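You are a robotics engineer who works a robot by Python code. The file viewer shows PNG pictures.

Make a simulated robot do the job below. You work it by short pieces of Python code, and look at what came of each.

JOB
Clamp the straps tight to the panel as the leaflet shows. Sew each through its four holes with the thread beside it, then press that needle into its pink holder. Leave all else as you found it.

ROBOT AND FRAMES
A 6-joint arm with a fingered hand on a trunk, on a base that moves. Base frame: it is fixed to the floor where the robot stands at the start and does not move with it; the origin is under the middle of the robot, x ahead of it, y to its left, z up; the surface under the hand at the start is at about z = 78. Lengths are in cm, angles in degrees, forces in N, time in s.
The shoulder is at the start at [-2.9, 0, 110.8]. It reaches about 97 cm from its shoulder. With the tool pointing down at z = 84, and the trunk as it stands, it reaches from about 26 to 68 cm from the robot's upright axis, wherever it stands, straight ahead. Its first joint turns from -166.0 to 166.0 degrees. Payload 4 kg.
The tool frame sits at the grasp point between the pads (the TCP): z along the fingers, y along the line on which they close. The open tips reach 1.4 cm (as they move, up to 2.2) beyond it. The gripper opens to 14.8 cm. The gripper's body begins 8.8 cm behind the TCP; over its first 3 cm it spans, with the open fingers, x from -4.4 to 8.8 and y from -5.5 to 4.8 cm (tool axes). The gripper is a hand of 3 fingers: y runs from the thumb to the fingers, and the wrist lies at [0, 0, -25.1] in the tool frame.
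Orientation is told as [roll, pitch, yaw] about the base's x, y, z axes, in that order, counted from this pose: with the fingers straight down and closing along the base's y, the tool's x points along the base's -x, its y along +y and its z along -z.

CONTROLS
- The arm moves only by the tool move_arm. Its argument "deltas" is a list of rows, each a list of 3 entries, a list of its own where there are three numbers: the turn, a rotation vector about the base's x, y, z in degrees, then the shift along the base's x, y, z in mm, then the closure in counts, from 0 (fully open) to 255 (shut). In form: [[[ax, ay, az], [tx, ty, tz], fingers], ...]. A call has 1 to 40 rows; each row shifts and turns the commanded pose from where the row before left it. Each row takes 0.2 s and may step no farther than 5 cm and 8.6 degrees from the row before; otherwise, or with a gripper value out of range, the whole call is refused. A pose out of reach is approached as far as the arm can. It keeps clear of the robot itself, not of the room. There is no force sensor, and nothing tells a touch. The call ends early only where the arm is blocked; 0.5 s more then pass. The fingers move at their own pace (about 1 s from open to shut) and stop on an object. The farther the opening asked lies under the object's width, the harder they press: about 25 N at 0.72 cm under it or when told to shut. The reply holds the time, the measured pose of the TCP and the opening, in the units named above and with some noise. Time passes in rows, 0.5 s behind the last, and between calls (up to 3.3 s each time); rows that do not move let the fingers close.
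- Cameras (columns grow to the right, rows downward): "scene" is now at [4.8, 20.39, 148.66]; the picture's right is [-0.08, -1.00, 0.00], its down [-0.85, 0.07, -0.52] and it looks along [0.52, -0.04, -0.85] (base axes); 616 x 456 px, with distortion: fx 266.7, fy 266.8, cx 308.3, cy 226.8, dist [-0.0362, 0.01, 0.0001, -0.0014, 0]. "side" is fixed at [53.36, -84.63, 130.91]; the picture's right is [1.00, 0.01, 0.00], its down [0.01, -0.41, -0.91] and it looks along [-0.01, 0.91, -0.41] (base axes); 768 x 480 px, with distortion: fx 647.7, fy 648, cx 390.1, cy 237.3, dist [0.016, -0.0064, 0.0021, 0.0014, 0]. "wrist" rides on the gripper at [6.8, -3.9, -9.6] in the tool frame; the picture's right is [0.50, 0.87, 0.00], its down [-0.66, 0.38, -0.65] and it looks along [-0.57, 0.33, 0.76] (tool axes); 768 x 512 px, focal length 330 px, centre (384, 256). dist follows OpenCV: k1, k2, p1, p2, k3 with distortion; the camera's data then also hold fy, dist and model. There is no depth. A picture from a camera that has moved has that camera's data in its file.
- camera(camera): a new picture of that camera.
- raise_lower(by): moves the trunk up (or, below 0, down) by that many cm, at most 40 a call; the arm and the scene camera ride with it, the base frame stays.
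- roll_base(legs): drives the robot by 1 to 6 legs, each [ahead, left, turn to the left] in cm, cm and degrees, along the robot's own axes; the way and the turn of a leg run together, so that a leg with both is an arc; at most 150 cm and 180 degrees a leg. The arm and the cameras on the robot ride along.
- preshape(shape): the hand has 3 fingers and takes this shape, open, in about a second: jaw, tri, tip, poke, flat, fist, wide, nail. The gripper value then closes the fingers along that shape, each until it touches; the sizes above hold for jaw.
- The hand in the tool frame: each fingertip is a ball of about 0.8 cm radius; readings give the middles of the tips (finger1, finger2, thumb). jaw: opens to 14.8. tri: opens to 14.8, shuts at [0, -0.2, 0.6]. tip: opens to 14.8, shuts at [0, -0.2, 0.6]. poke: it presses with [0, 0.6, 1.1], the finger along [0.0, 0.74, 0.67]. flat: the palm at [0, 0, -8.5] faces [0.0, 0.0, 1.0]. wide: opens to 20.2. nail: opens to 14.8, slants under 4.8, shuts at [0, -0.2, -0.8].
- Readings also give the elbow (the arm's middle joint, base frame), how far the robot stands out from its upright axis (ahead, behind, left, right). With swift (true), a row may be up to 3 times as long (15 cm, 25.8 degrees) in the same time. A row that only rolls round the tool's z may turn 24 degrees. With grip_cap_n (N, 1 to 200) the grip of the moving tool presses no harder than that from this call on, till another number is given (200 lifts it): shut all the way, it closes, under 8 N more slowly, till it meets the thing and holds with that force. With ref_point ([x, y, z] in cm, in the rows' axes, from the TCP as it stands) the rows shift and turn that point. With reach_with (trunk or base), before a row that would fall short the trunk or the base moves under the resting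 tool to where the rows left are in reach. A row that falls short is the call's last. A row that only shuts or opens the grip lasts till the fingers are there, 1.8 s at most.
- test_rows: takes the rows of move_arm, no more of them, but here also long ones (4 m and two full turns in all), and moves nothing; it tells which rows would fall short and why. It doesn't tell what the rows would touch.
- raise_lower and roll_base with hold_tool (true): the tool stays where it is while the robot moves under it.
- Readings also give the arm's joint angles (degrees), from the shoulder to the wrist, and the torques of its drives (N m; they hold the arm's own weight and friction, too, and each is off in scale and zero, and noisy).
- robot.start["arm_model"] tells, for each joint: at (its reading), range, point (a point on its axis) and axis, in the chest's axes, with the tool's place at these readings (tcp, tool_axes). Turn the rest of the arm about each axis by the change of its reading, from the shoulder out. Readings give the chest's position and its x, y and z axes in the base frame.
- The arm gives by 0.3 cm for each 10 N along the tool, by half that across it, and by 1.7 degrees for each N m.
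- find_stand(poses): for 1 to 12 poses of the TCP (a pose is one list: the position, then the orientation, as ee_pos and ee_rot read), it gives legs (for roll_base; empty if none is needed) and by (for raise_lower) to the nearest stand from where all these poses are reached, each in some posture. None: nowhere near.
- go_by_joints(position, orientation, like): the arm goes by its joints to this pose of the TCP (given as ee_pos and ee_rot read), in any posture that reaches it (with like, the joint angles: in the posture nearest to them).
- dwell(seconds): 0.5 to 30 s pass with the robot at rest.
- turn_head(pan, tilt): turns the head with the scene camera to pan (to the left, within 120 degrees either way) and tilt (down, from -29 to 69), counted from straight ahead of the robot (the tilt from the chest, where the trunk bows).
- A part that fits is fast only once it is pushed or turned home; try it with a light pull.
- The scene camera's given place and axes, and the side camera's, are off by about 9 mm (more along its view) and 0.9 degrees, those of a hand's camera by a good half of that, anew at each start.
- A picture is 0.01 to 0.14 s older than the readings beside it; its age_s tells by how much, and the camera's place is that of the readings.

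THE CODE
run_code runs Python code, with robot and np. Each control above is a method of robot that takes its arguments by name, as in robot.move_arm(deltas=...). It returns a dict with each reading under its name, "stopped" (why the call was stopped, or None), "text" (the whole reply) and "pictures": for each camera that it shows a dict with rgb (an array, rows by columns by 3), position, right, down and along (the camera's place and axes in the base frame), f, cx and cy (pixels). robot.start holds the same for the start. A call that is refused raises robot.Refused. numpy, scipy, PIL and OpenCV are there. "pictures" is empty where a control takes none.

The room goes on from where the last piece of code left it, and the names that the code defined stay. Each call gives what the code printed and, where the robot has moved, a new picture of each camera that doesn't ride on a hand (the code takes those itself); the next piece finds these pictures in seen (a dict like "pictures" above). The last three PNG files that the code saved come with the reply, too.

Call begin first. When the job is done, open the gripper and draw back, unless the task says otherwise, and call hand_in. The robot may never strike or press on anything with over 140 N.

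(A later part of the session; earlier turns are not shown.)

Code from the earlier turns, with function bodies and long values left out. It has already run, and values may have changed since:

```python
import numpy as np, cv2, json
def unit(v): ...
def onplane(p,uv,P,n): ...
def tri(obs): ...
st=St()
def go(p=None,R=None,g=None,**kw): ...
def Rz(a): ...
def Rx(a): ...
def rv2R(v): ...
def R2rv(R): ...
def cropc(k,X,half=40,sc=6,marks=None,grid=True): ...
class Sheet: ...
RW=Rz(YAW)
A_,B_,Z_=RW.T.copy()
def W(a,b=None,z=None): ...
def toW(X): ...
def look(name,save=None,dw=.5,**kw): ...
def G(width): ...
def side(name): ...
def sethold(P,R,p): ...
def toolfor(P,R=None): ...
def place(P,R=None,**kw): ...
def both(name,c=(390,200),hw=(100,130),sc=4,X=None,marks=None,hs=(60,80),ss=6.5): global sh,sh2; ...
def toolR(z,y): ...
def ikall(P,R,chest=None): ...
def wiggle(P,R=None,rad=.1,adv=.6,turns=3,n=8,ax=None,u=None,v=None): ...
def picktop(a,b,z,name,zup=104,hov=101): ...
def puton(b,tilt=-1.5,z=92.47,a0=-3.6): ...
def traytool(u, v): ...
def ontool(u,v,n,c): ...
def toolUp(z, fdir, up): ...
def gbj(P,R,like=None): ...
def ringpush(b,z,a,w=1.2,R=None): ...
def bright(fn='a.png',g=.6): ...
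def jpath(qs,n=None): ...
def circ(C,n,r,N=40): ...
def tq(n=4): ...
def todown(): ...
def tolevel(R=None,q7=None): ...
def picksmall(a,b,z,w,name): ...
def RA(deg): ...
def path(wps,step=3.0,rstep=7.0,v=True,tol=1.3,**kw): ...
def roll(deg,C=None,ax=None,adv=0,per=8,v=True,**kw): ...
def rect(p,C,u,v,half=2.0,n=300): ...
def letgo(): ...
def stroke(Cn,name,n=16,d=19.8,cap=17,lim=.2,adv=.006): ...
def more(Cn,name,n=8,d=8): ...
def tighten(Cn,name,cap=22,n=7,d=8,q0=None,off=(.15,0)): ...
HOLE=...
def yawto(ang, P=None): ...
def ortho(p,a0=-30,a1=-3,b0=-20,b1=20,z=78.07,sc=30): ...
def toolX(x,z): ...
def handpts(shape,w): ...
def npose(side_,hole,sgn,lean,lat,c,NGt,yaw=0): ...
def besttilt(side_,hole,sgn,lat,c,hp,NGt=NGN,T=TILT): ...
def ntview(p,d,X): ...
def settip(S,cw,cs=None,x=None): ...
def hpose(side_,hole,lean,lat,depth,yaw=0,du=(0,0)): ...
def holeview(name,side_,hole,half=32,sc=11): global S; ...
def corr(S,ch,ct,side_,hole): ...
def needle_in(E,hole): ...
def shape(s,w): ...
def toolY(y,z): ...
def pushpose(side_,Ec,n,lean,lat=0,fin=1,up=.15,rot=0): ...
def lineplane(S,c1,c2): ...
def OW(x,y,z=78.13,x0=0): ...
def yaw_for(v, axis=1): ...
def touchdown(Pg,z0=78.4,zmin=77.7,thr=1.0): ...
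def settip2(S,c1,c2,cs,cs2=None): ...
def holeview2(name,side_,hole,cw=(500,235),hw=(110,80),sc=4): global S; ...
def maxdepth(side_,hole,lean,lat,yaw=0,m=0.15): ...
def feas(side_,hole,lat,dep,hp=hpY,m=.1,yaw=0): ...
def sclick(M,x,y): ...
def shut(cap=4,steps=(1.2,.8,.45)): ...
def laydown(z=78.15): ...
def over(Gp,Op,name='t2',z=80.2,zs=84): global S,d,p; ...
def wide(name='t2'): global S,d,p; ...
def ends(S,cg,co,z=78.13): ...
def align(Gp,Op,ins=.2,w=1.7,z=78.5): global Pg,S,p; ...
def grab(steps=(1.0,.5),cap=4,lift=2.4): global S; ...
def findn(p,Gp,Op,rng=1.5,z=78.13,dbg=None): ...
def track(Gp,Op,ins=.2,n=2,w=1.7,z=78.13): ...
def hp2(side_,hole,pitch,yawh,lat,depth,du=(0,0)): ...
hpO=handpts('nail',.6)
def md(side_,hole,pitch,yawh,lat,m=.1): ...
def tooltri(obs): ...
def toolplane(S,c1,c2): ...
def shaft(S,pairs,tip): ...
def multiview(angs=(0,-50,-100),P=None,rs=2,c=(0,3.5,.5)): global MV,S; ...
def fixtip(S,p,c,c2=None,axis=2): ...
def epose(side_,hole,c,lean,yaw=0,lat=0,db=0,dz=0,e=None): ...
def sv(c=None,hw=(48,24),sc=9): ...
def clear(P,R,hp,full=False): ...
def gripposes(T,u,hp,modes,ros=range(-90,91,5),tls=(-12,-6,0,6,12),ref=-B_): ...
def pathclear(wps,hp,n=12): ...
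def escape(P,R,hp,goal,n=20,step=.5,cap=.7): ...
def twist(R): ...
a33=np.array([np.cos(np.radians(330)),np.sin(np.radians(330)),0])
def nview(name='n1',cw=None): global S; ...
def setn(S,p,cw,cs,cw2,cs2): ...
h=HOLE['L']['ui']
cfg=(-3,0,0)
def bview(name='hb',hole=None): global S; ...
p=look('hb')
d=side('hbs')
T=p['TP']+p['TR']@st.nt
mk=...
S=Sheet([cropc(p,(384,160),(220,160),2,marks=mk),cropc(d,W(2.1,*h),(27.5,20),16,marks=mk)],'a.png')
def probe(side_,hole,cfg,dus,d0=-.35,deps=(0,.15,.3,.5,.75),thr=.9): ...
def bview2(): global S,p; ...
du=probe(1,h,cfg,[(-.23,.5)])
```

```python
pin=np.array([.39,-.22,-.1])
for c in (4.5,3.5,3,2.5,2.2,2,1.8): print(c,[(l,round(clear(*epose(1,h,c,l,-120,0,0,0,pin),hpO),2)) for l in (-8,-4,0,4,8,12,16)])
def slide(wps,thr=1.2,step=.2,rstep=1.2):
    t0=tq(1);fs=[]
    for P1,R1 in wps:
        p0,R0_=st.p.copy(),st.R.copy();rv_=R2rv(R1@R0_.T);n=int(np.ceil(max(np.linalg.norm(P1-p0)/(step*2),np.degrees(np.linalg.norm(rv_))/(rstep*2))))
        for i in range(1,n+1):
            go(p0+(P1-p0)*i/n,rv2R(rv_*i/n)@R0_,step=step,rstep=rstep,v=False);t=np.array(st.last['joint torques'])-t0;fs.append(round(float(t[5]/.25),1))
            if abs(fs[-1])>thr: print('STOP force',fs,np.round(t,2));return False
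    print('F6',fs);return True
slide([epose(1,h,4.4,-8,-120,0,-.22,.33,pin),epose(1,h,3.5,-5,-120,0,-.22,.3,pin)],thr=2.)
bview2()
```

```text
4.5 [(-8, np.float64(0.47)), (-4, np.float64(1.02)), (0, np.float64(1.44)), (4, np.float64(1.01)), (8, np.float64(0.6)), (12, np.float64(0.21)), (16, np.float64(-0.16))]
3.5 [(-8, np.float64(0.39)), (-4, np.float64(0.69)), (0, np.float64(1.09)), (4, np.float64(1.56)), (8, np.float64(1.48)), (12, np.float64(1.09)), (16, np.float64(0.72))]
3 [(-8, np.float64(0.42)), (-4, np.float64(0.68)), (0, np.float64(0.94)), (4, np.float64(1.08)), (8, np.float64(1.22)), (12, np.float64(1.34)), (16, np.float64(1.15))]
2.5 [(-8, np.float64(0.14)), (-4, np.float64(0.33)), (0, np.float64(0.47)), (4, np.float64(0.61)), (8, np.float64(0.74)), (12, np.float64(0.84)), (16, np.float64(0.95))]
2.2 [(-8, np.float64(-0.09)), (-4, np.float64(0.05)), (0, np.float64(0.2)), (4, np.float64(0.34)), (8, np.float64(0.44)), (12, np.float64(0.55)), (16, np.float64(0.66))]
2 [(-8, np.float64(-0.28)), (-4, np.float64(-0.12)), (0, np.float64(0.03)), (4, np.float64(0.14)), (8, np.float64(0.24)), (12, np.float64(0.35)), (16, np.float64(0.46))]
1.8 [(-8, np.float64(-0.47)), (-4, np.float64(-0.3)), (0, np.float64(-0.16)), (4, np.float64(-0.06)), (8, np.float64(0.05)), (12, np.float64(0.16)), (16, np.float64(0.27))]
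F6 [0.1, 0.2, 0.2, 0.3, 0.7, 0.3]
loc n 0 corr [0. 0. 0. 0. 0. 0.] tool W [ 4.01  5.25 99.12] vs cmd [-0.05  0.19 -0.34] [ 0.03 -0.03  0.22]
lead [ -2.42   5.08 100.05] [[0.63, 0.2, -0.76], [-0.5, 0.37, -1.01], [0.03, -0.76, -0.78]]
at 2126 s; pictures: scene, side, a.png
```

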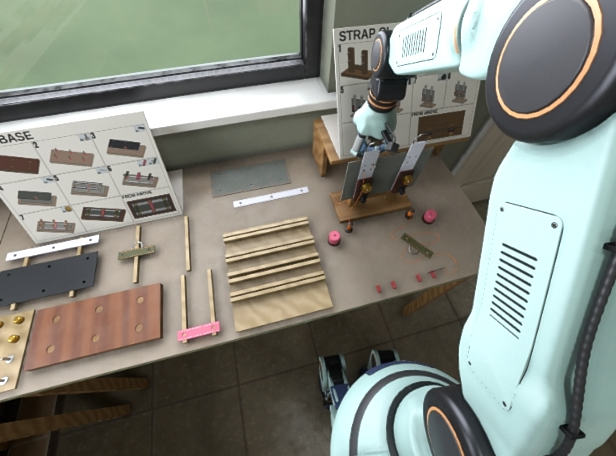

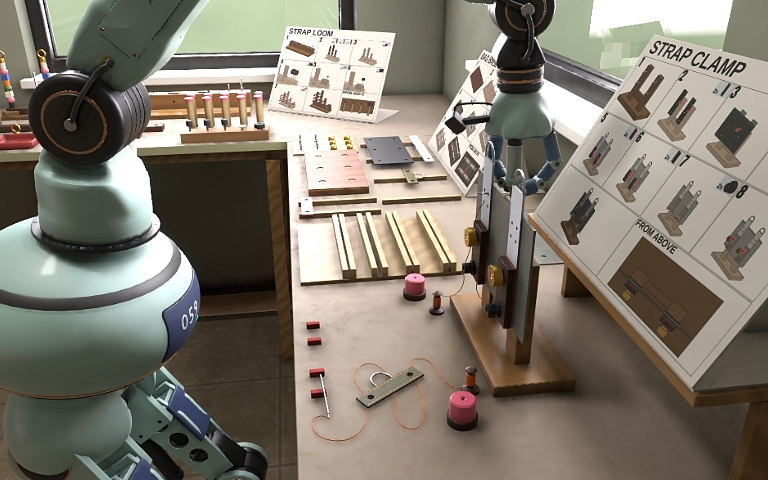

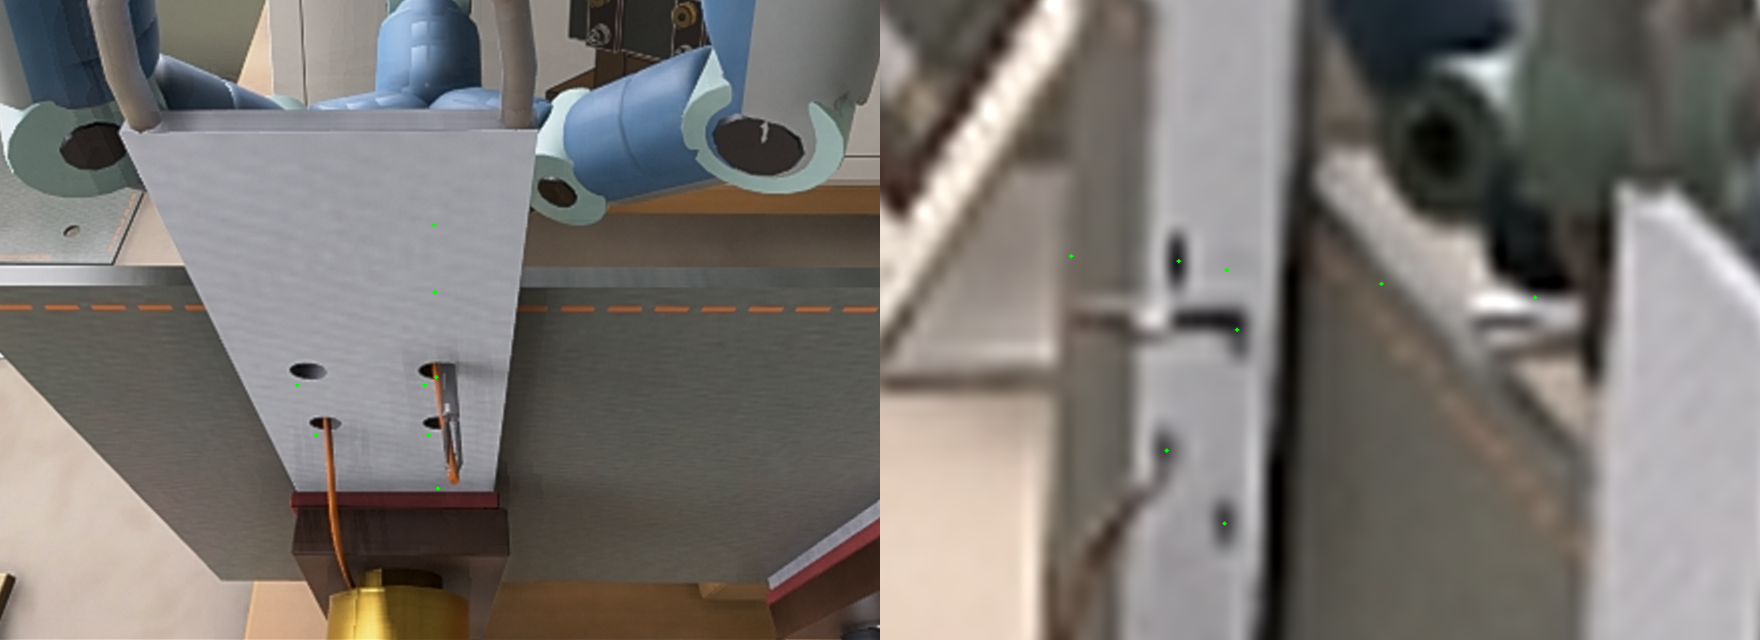

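```python
ok=slide([epose(1,h,2.7,0,-120,0,-.25,.36,pin),epose(1,h,1.95,5,-120,0,-.25,.4,pin)],thr=3.,step=.15,rstep=1)
bview2()
```

```text
F6 [1.0, 1.1, 1.1, 1.2, 1.4, 1.8]
loc n 2 corr [-0.07  0.07 -0.05  0.01  0.04  0.03] tool W [ 2.38  5.38 99.07] vs cmd [-0.11  0.35 -0.41] [ 0.11 -0.21  0.2 ]
lead [ -3.79   5.21 101.08] [[0.6, 0.29, -0.67], [-0.5, 0.2, -0.87], [0.03, -0.76, -0.78]]
at 2132 s; pictures: scene, side, a.png
```

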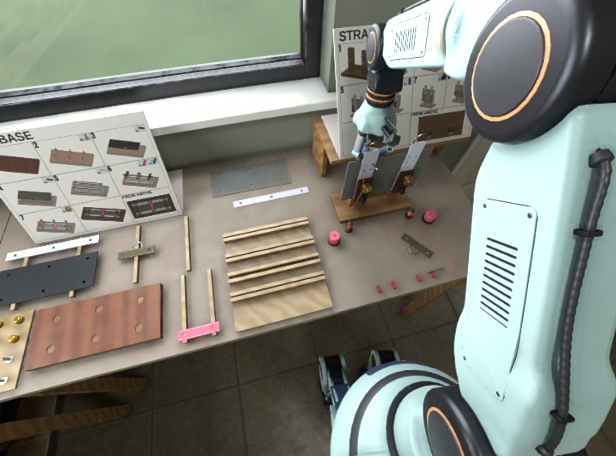

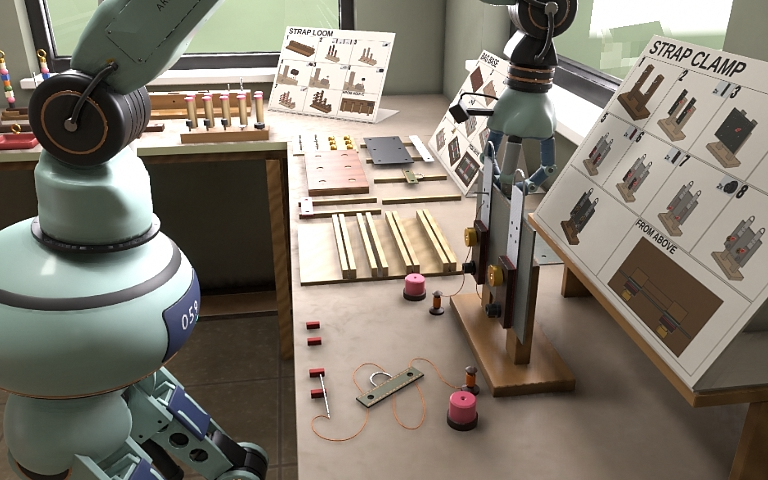

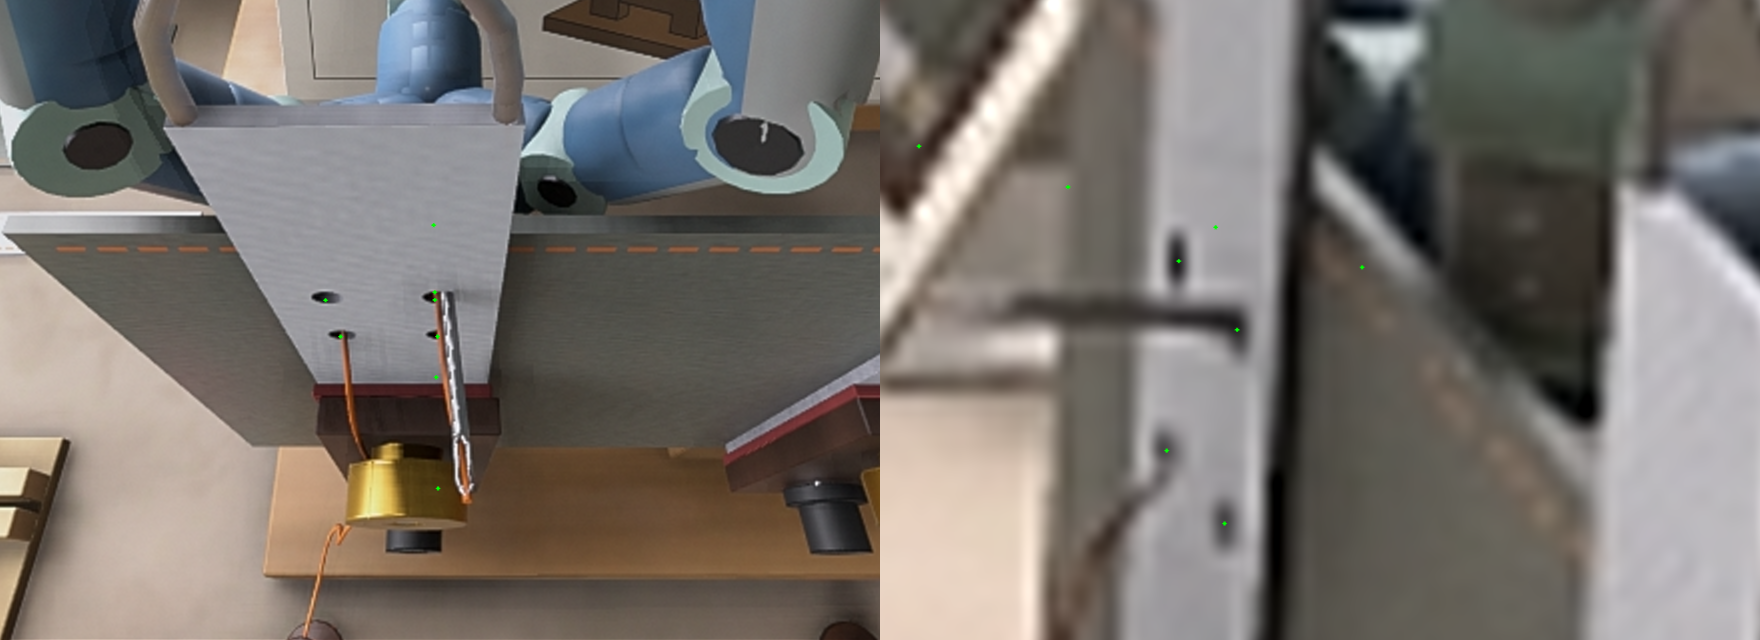

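```python
def state(S,cw,cs,cw0,cs0):
    E_,e=tri([S(*cw),S(*cs)]);n1=lineplane(S,cw,cw0)[1];n2=lineplane(S,cs,cs0)[1];dd=unit(np.cross(n1,n2))@RW;dd*=np.sign(dd[0])*np.sign(toW(E_)[0]+.36)
    print('end',toW(E_),e,'pitch up %.1f yaw to +b %.1f'%(np.degrees(np.arcsin(dd[2])),np.degrees(np.arcsin(dd[1]))));return E_
state(S,(467,497),(925,298),(446,295),(1237,321))
P,R=epose(1,h,1.92,0,-120,0,-.4,.75,pin);print(clear(P,R,hpO))
slide([(P,R)],thr=3,step=.1,rstep=1);bview2()
```

```text
end [-3.75  4.84 99.82] [array([ 0.1, -0.7]), array([ 0.1, -0. ])] pitch up 8.9 yaw to +b -4.9
0.1833358385941738
F6 [0.2, 0.8, -1.2]
loc n 5 corr [-0.08  0.11 -0.1   0.02  0.05  0.03] tool W [ 2.39  5.25 99.31] vs cmd [-0.07  0.37 -0.56] [0.05 0.01 0.27]
lead [ -3.92   5.08 100.81] [[0.6, 0.29, -0.67], [-0.48, 0.4, -0.72], [0.03, -0.66, -0.69]]
at 2135 s; pictures: scene, side, a.png
```

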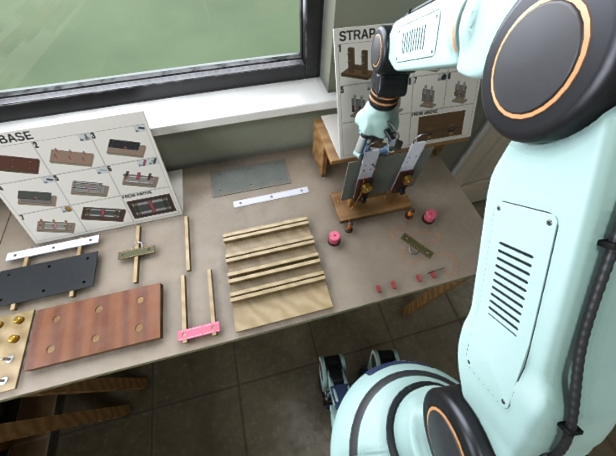

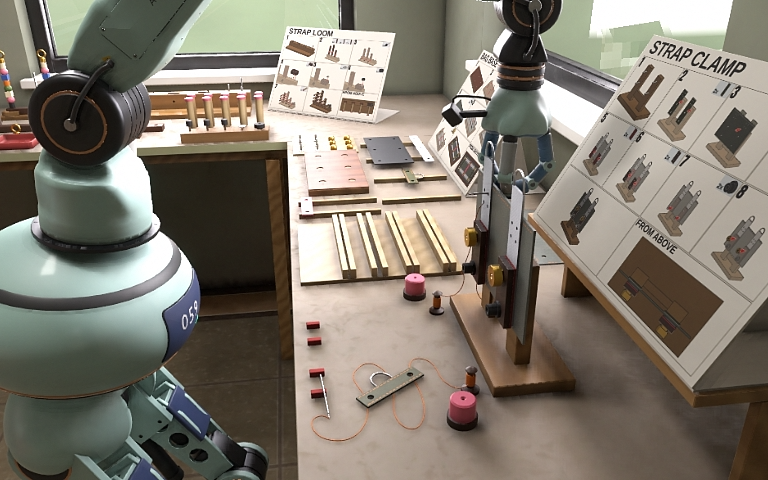

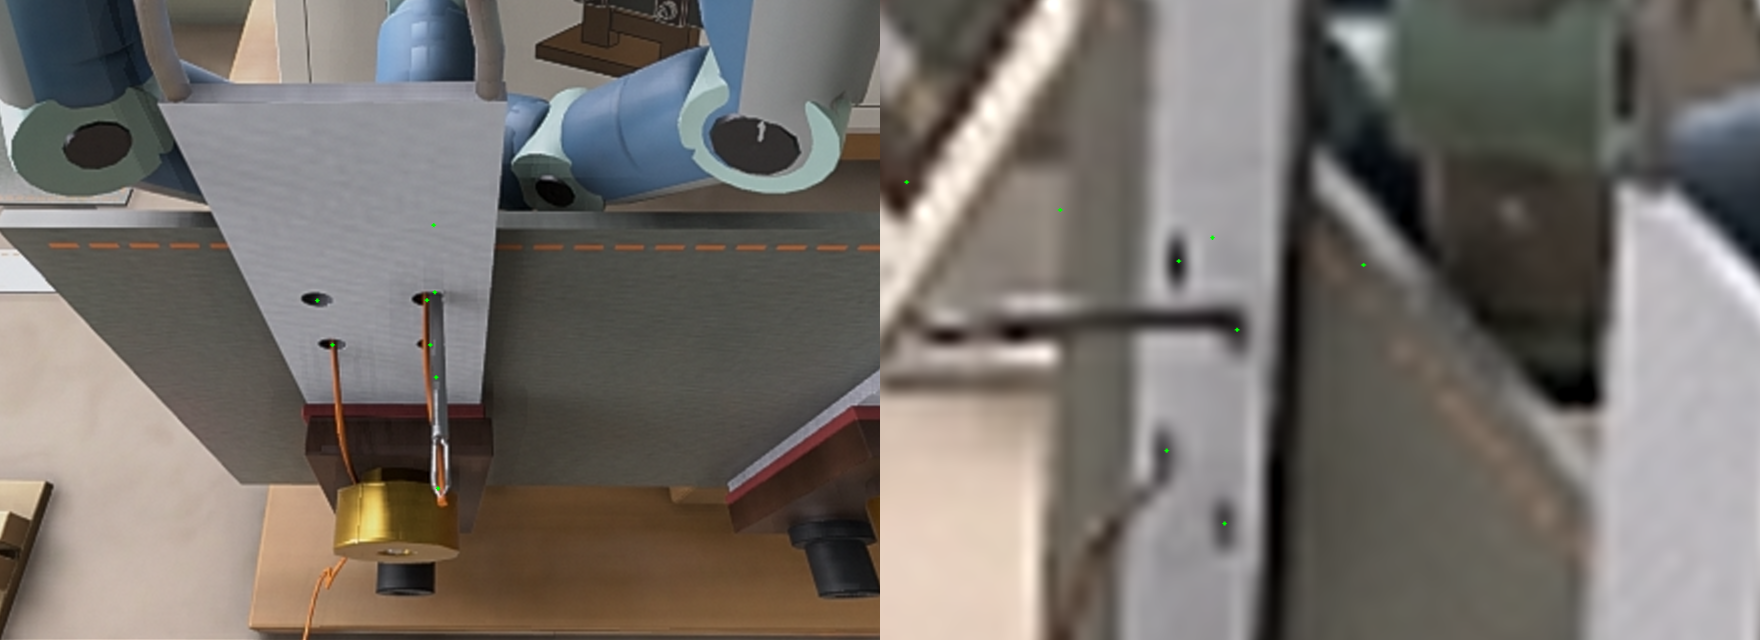

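```python
state(S,(442,500),(918,334),(436,296),(1237,320))
slide([(st.p-A_*.17+Z_*.03,st.R)],thr=3,step=.1)
def sv(c=None,hw=(36,14),sc=12):
    d=side('sv');c=W(-1,*h) if c is None else c
    return cropc(d,c,hw,sc)
fr=[sv()]
go(g=G(.45),v=False);fr.append(sv());print(st.last['fingertips'],st.last['grip_width'])
for i in range(4): tq(1);fr.append(sv())
S=Sheet(fr,'a.png',2)
```

```text
end [-3.76  5.03 99.42] [array([-0. ,  0.2]), array([-0.,  0.])] pitch up 1.1 yaw to +b -1.9
STOP force [4.3] [ 0.    1.09  0.18  2.06  0.05  1.08 -0.06]
[[0.91, 0.51, -0.75], [-0.8, 0.63, -0.91], [-0.01, -1.07, -0.67]] 0.41
at 2140 s; pictures: scene, side, a.png
```

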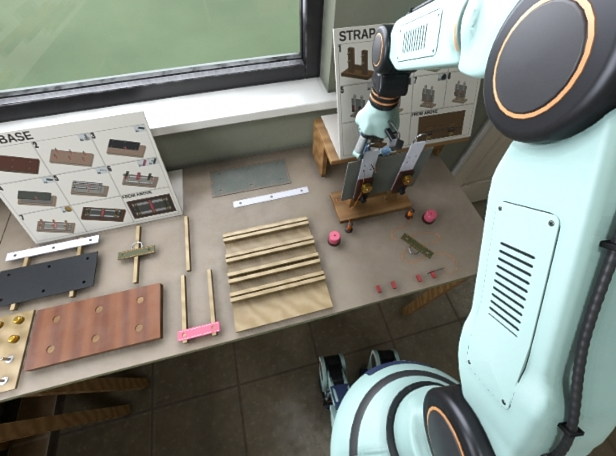

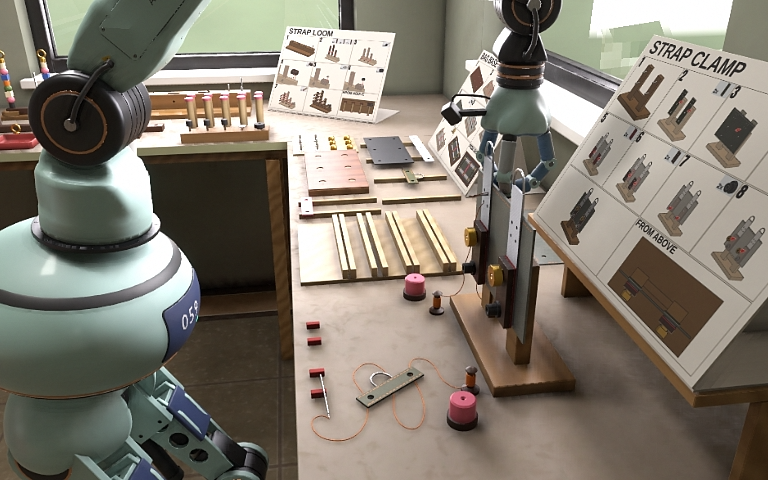

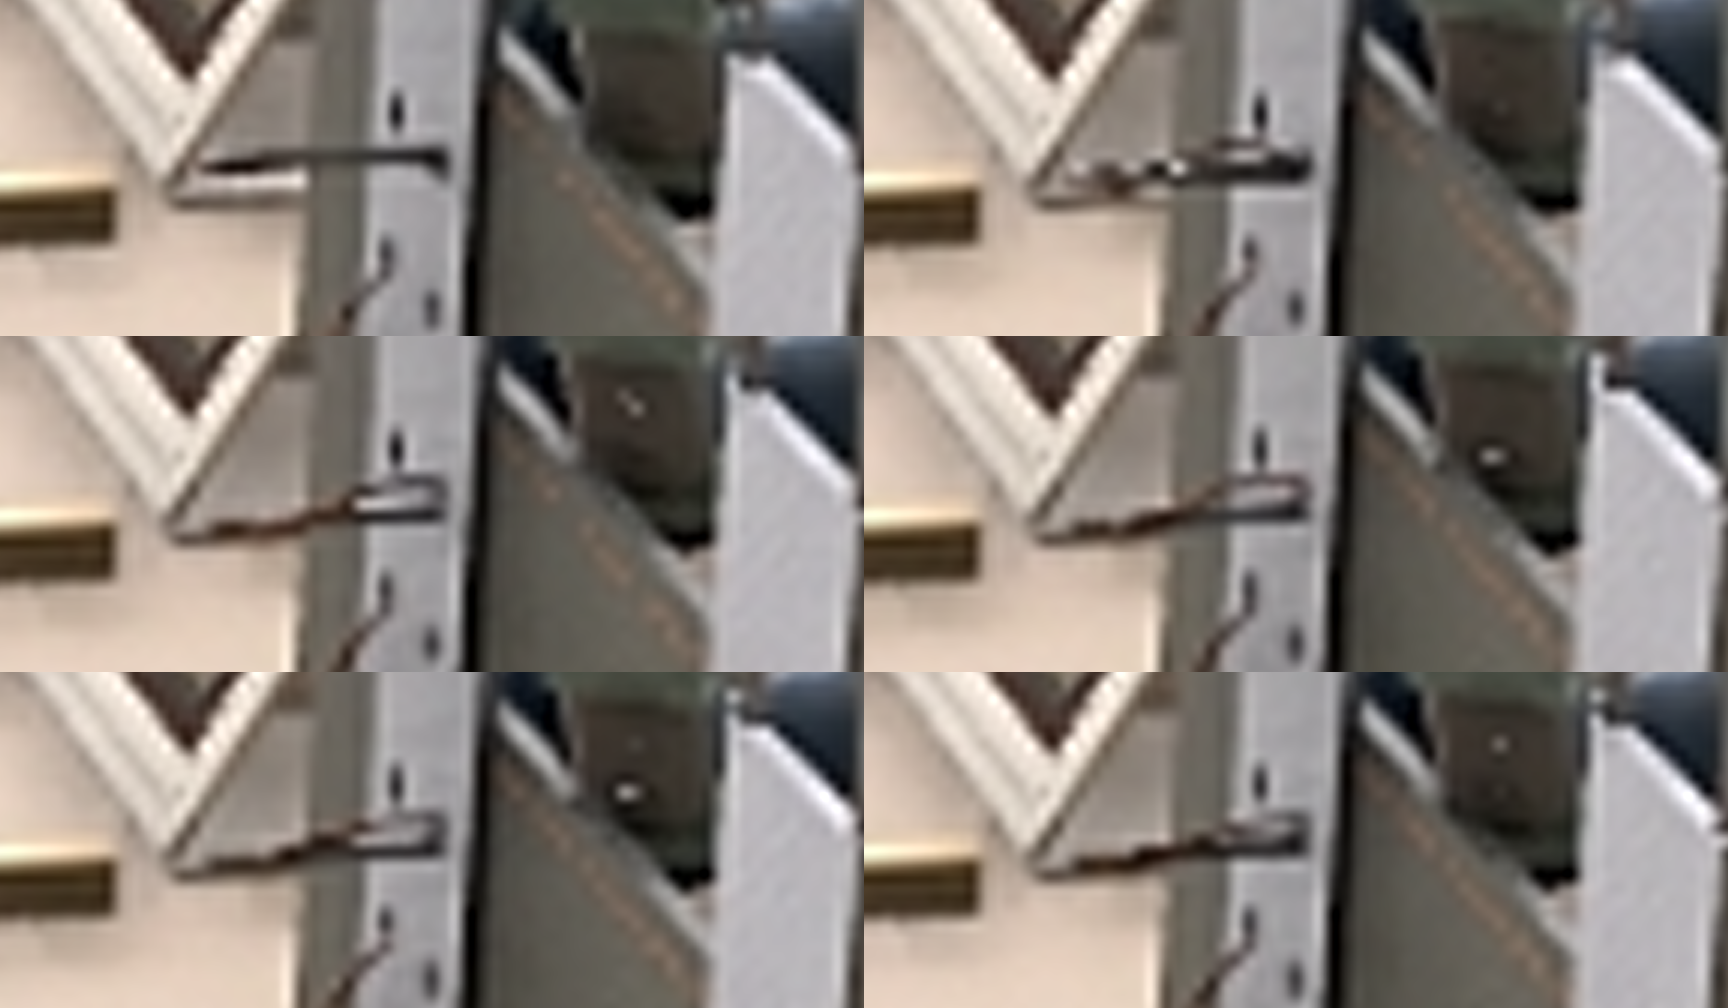

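```python
fr=[sv()]
go(st.p+A_*.35,g=G(1.1),v=False);fr.append(sv())
go(st.p+A_*.3+Z_*1.0,step=.2,v=False);fr.append(sv())
go(st.p+A_*1.5+Z_*2,step=.7,v=False);fr.append(sv())
p=look('hb',v=False);d=side('hbs')
S0=Sheet(fr,'b.png',2)
S=Sheet([cropc(p,(384,160),(220,160),2),cropc(d,W(0,*h),(27.5,20),16)],'a.png')
```

```text
at 2149 s; pictures: scene, side, b.png, a.png
```

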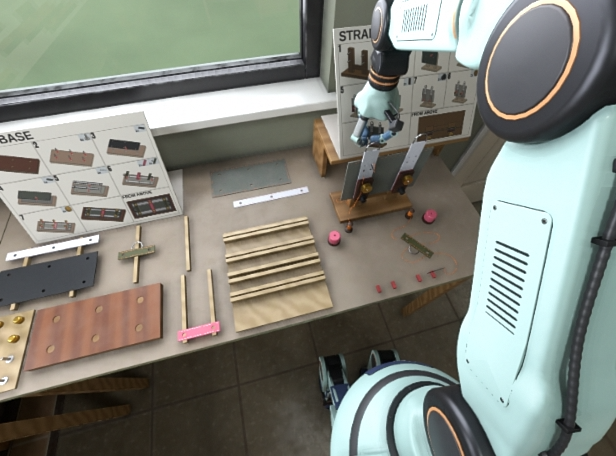

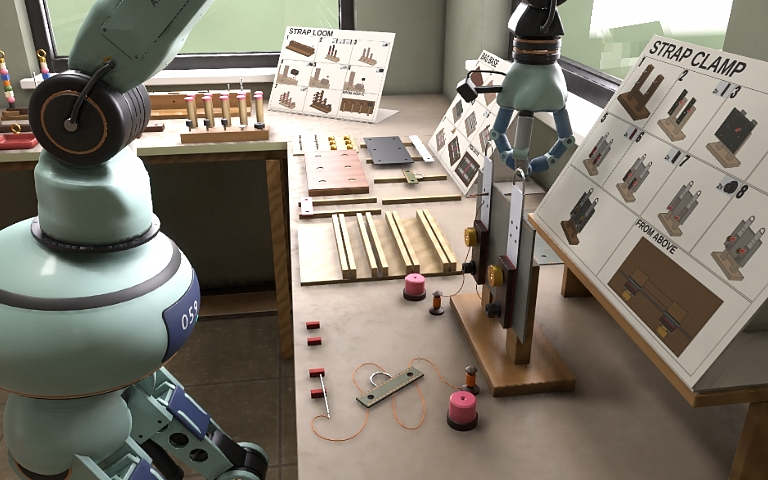

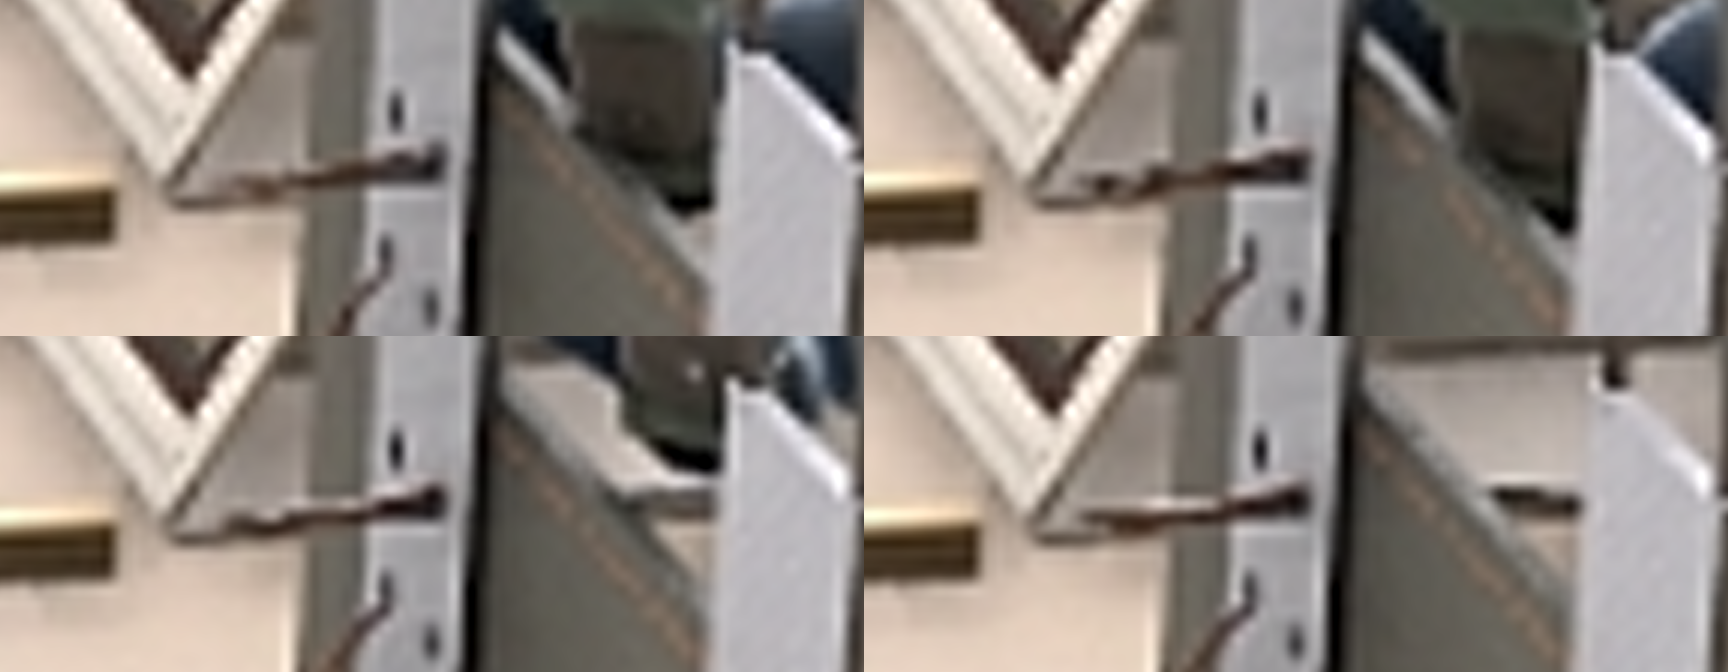

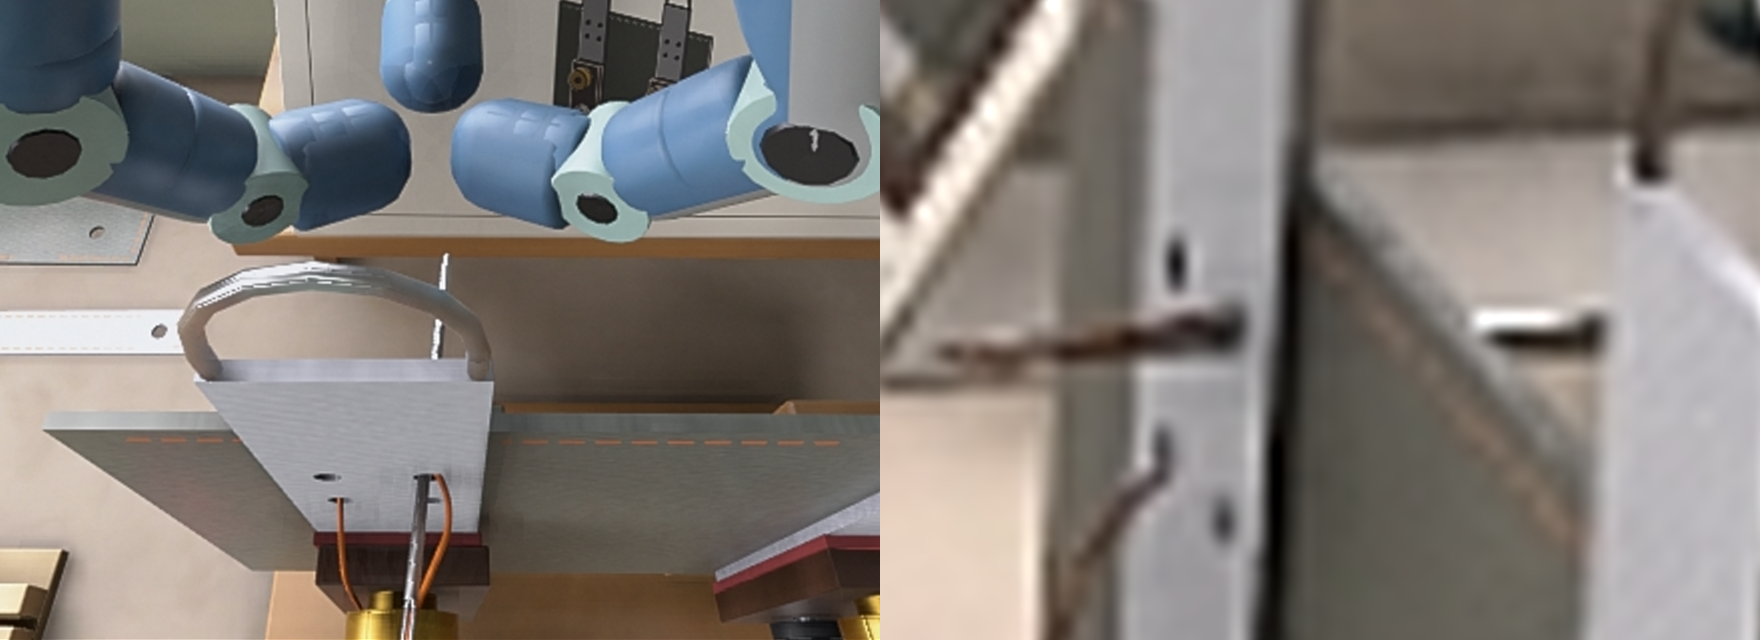

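```python
o,n=lineplane(S,(446,255),(407,637));En=onplane(*S(938,353),o,n);Hn=onplane(*S(1600,330),o,n);un=unit(Hn-En);print(toW(En),toW(Hn),un@RW)
def rpose(En,un,lean,ins=.3,zt=-.35,lat=0,phi=330):
    """grip the end En of a needle that runs on along un; the hand leans away from the panel"""
    v=unit(un*[1,1,0]);sd=np.cross(Z_,v);sd*=np.sign(sd@B_);up=Z_*np.cos(np.radians(lat))+sd*np.sin(np.radians(lat));l=np.radians(lean)
    z=-(up*np.cos(l)-v*np.sin(l));ax=np.array([np.cos(np.radians(phi)),np.sin(np.radians(phi)),0])
    R=toolX(v*np.cos(l)+up*np.sin(l),z)@toolX(ax,[0,0,1.]).T
    return En+un*(ins+.45)-R@(ax*.45+[0,0,zt]),R
hp13=handpts('nail',1.3)
for l in (6,9,12,15): print(l,clear(*rpose(En,un,l),hp13,full=True))
Pg,Rg=rpose(En,un,12)
go(W(5,6,110.5),g=G(1.3),v=False);go(W(-4,5.5,111),v=False);yawto(-120,W(-7,5.5,109))
go(Pg-Rg[:,2]*5,Rg,v=False);go(Pg-Rg[:,2]*1.3,step=1,v=False)
def fview():
    global S,p
    p=look('hf');d=side('hfs');mk=[En,En+un*2]+[W(a_,*x) for x in HOLE['L' if h[0]>0 else 'R'].values() for a_ in (.1,-.82)]
    print('end in tool',p['TR'].T@(En-p['TP']),st.last['fingertips'])
    S=Sheet([cropc(p,(384,190),(220,160),2,marks=mk),cropc(d,En+A_*np.sign(un@A_),(27.5,20),16,marks=[En,En+un*2,p['TP']])],'a.png')
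fview()
```

```text
[-3.44  5.45 99.08] [ 2.34  4.9  99.19] [ 1.   -0.09  0.02]
6 (np.float64(-0.4), array([ 0.  , -4.22, -2.22,  0.8 ]), array([ -0.52,  -0.2 , -11.5 ,  11.5 ,  84.  , 101.  ]), np.float64(9.27), array([  7.3,  -4.3, -10.8,   2. ]))
9 (np.float64(-0.29), array([ 0.  , -3.54, -1.32,  0.8 ]), array([ -0.83,  -0.5 ,   4.25,   8.05,  85.  , 104.  ]), np.float64(9.96), array([  7.3,  -4.3, -10.8,   2. ]))
12 (np.float64(-0.23), array([ 0.  , -3.54, -1.32,  0.8 ]), array([ -0.83,  -0.5 ,   4.25,   8.05,  85.  , 104.  ]), np.float64(10.39), array([ 0.  , -3.54, -1.32,  0.8 ]))
15 (np.float64(-0.17), array([ 0.  , -3.54, -1.32,  0.8 ]), array([ -0.83,  -0.5 ,   4.25,   8.05,  85.  , 104.  ]), np.float64(10.48), array([ 0.  , -3.54, -1.32,  0.8 ]))
loc n 0 corr [0. 0. 0. 0. 0. 0.] tool W [-3.47  5.58 99.56] vs cmd [-0.14  0.15 -0.36] [0.06 0.05 0.35]
end in tool [0.02 0.15 0.49] [[1.15, 0.69, -0.74], [-1.33, 0.68, -0.79], [-0.03, -1.46, -0.77]]
at 2165 s; pictures: scene, side, a.png
```

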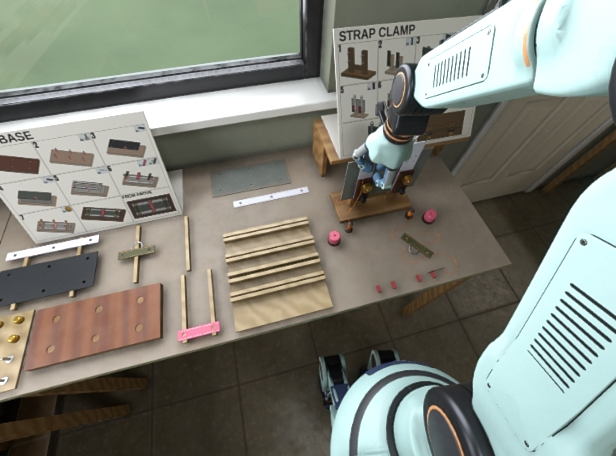

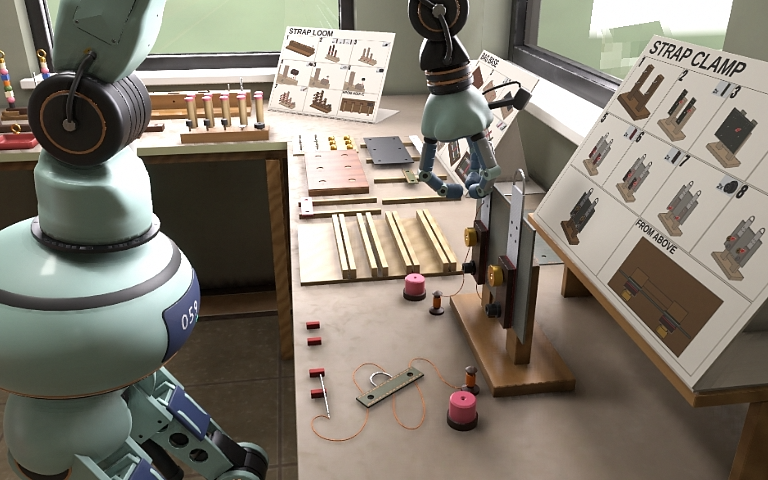

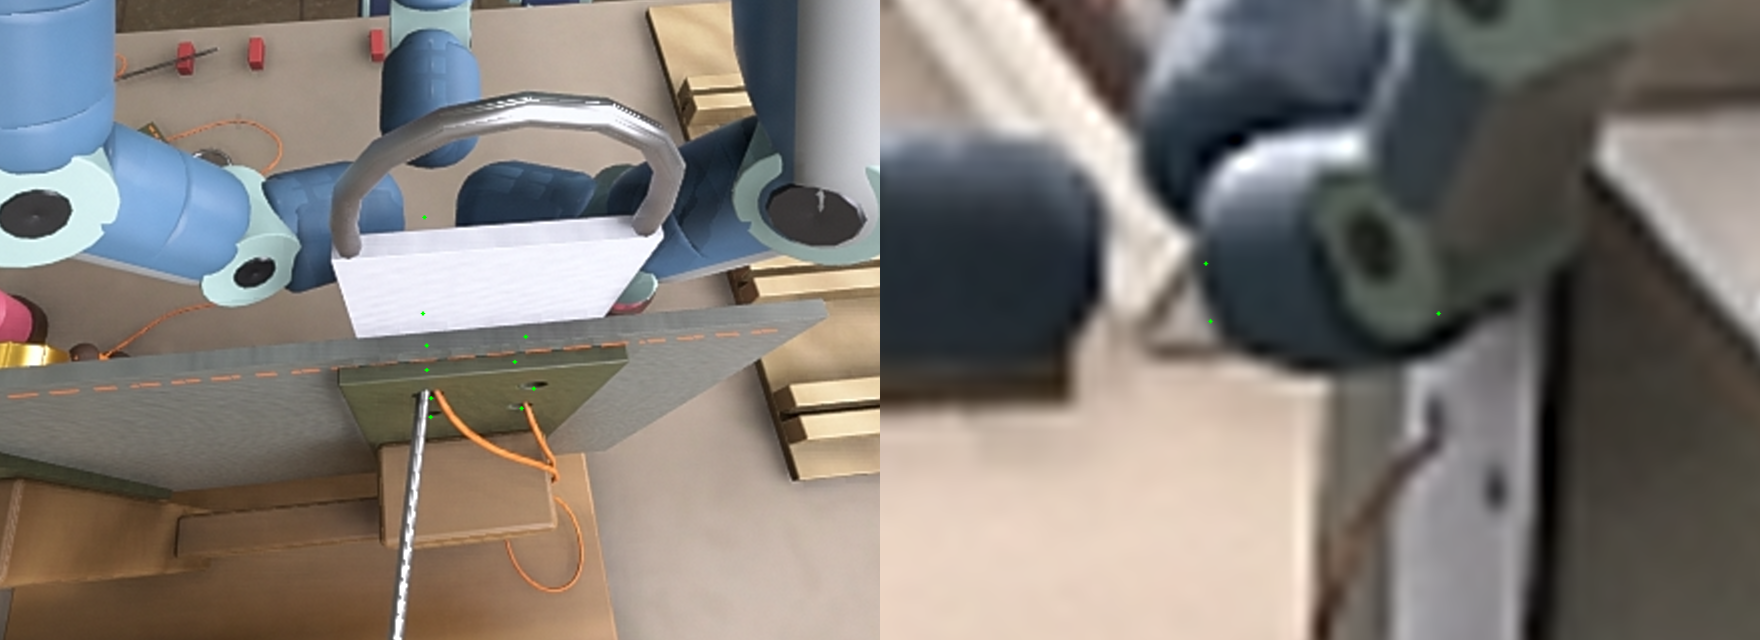

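```python
p=look('hf');d=side('hfs')
mk=[En+un*7.15,En+un*6,W(.1,*h)]
S=Sheet([cropc(p,(400,70),(110,80),4,marks=mk),cropc(d,En+A_*4,(44,32),10,marks=[En,En+un*7.15])],'a.png')
```

```text
loc n 0 corr [0. 0. 0. 0. 0. 0.] tool W [-3.47  5.58 99.56] vs cmd [-0.14  0.15 -0.36] [0.06 0.05 0.35]
at 2169 s; pictures: scene, side, a.png
```

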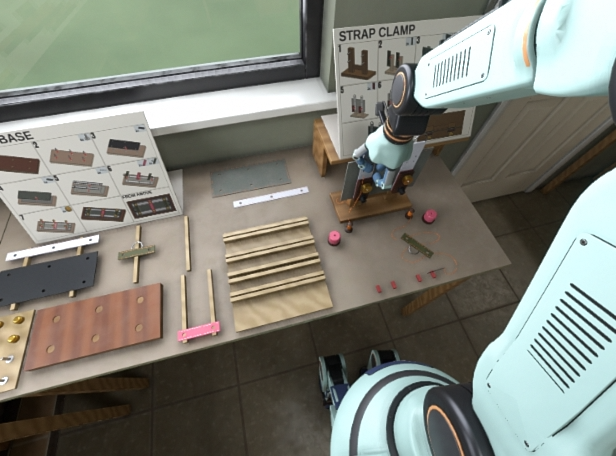

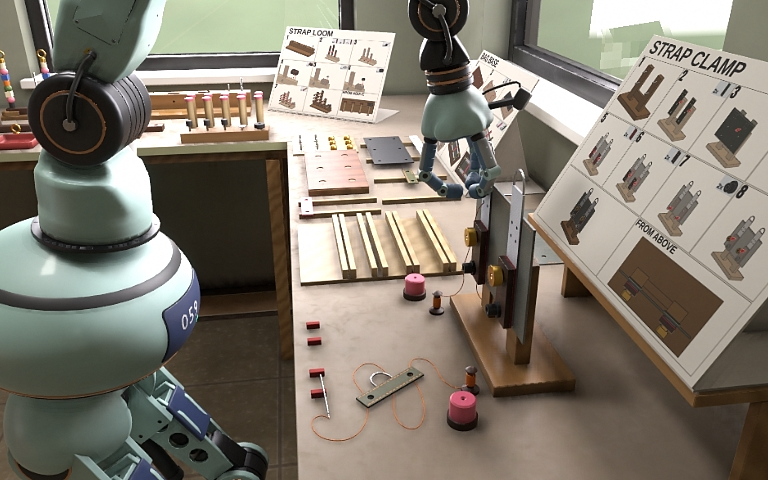

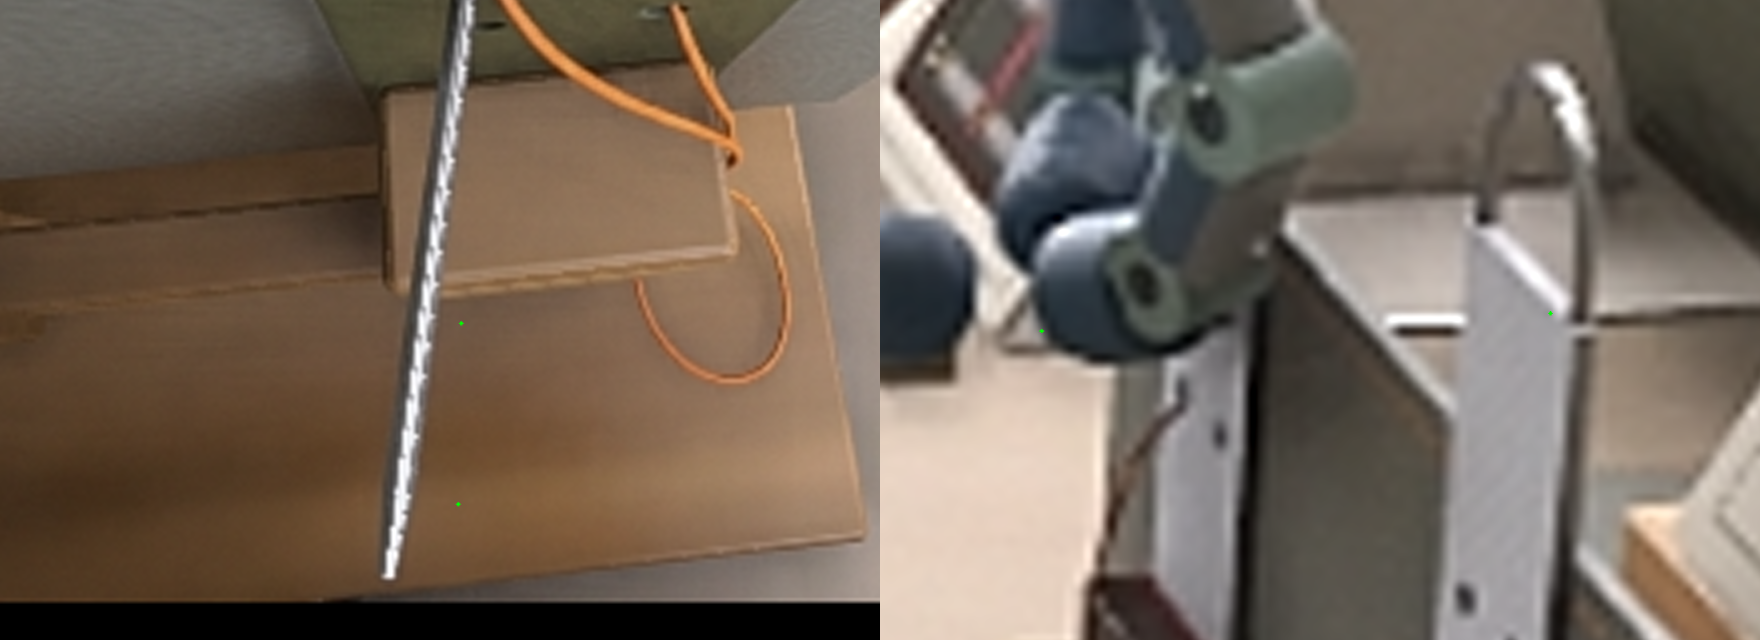

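```python
Tb,e=tri([S(388,580),S(1592,331)]);o,n=lineplane(S,(388,580),(466,0));Hb=onplane(*S(1395,323),o,n)
Hc=W(-.36,h[0]-.08,h[1]-.08);un=unit(Tb-Hc);En=Tb-un*7.05;print(toW(Tb),e,toW(Hb),toW(En),un@RW)
hp10=handpts('nail',1.0);off=p['TP']-p['cp'];res=[]
for l in range(12,33,4):
    for la in (-20,-10,0,10,20):
        for yw in (-5,0,5,10,15):
            P,R=rpose(En,un,l,ins=0,zt=-.2,lat=la);pp=P+R@(a33*.45+[0,0,-.2]);R=Rz(yw)@R;P=pp-R@(a33*.45+[0,0,-.2])
            res.append((round(clear(P,R,hp10)-.004*l-.004*abs(yw)-.002*abs(la),2),round(clear(P,R,hp10),2),l,la,yw,P,R))
res.sort(key=lambda r:-r[0]);print([r[:5] for r in res[:6]])
Pg,Rg=res[0][5:7]
if res[0][1]>-.12:
    t0=np.array(st.last['joint torques'])
    go(Pg-Rg[:,2]*.9-off,Rg,G(1.0),step=.5,rstep=4,v=False);t0=np.array(st.last['joint torques'])
    go(Pg-off,step=.3,v=False);print(np.array(st.last['joint torques'])-t0)
    d0=side('x0')
    go(g=255,v=False,grip_cap_n=5);print(st.last['fingertips']);d1=side('x1')
    go(st.p-un*.8,step=.2,v=False);print(st.last['fingertips']);d2=side('x2');p=look('hf')
    S=Sheet([cropc(x,En+A_*3.5,(44,32),10) for x in (d0,d1,d2)]+[cropc(p,(384,130),(220,160),2)],'a.png',2)
```

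```text
[ 4.09  4.24 99.12] [array([ 0.1, -0.3]), array([-0.,  0.])] [ 1.45  4.82 99.16] [-2.8   5.73 99.15] [ 0.98 -0.21 -0.  ]
[(np.float64(0.26), np.float64(0.47), 32, 10, 15), (np.float64(0.24), np.float64(0.43), 32, 0, 15), (np.float64(0.2), np.float64(0.41), 32, -10, 15), (np.float64(0.19), np.float64(0.42), 32, 20, 15), (np.float64(0.18), np.float64(0.39), 32, 20, 10), (np.float64(0.16), np.float64(0.35), 28, 10, 15)]
[-0.03 -0.56 -0.51  0.89 -0.17 -0.02  0.15]
[[1.0, 0.62, -0.82], [-0.42, 0.16, -0.57], [0.01, -1.07, -0.64]]
[[0.79, 0.47, -0.92], [-0.5, 0.4, -0.71], [0.02, -0.66, -0.82]]
loc n 0 corr [0. 0. 0. 0. 0. 0.] tool W [-3.31  5.71 98.78] vs cmd [-0.04  0.14 -0.33] [-0.01  0.14  0.22]
at 2179 s; pictures: scene, side, a.png
```

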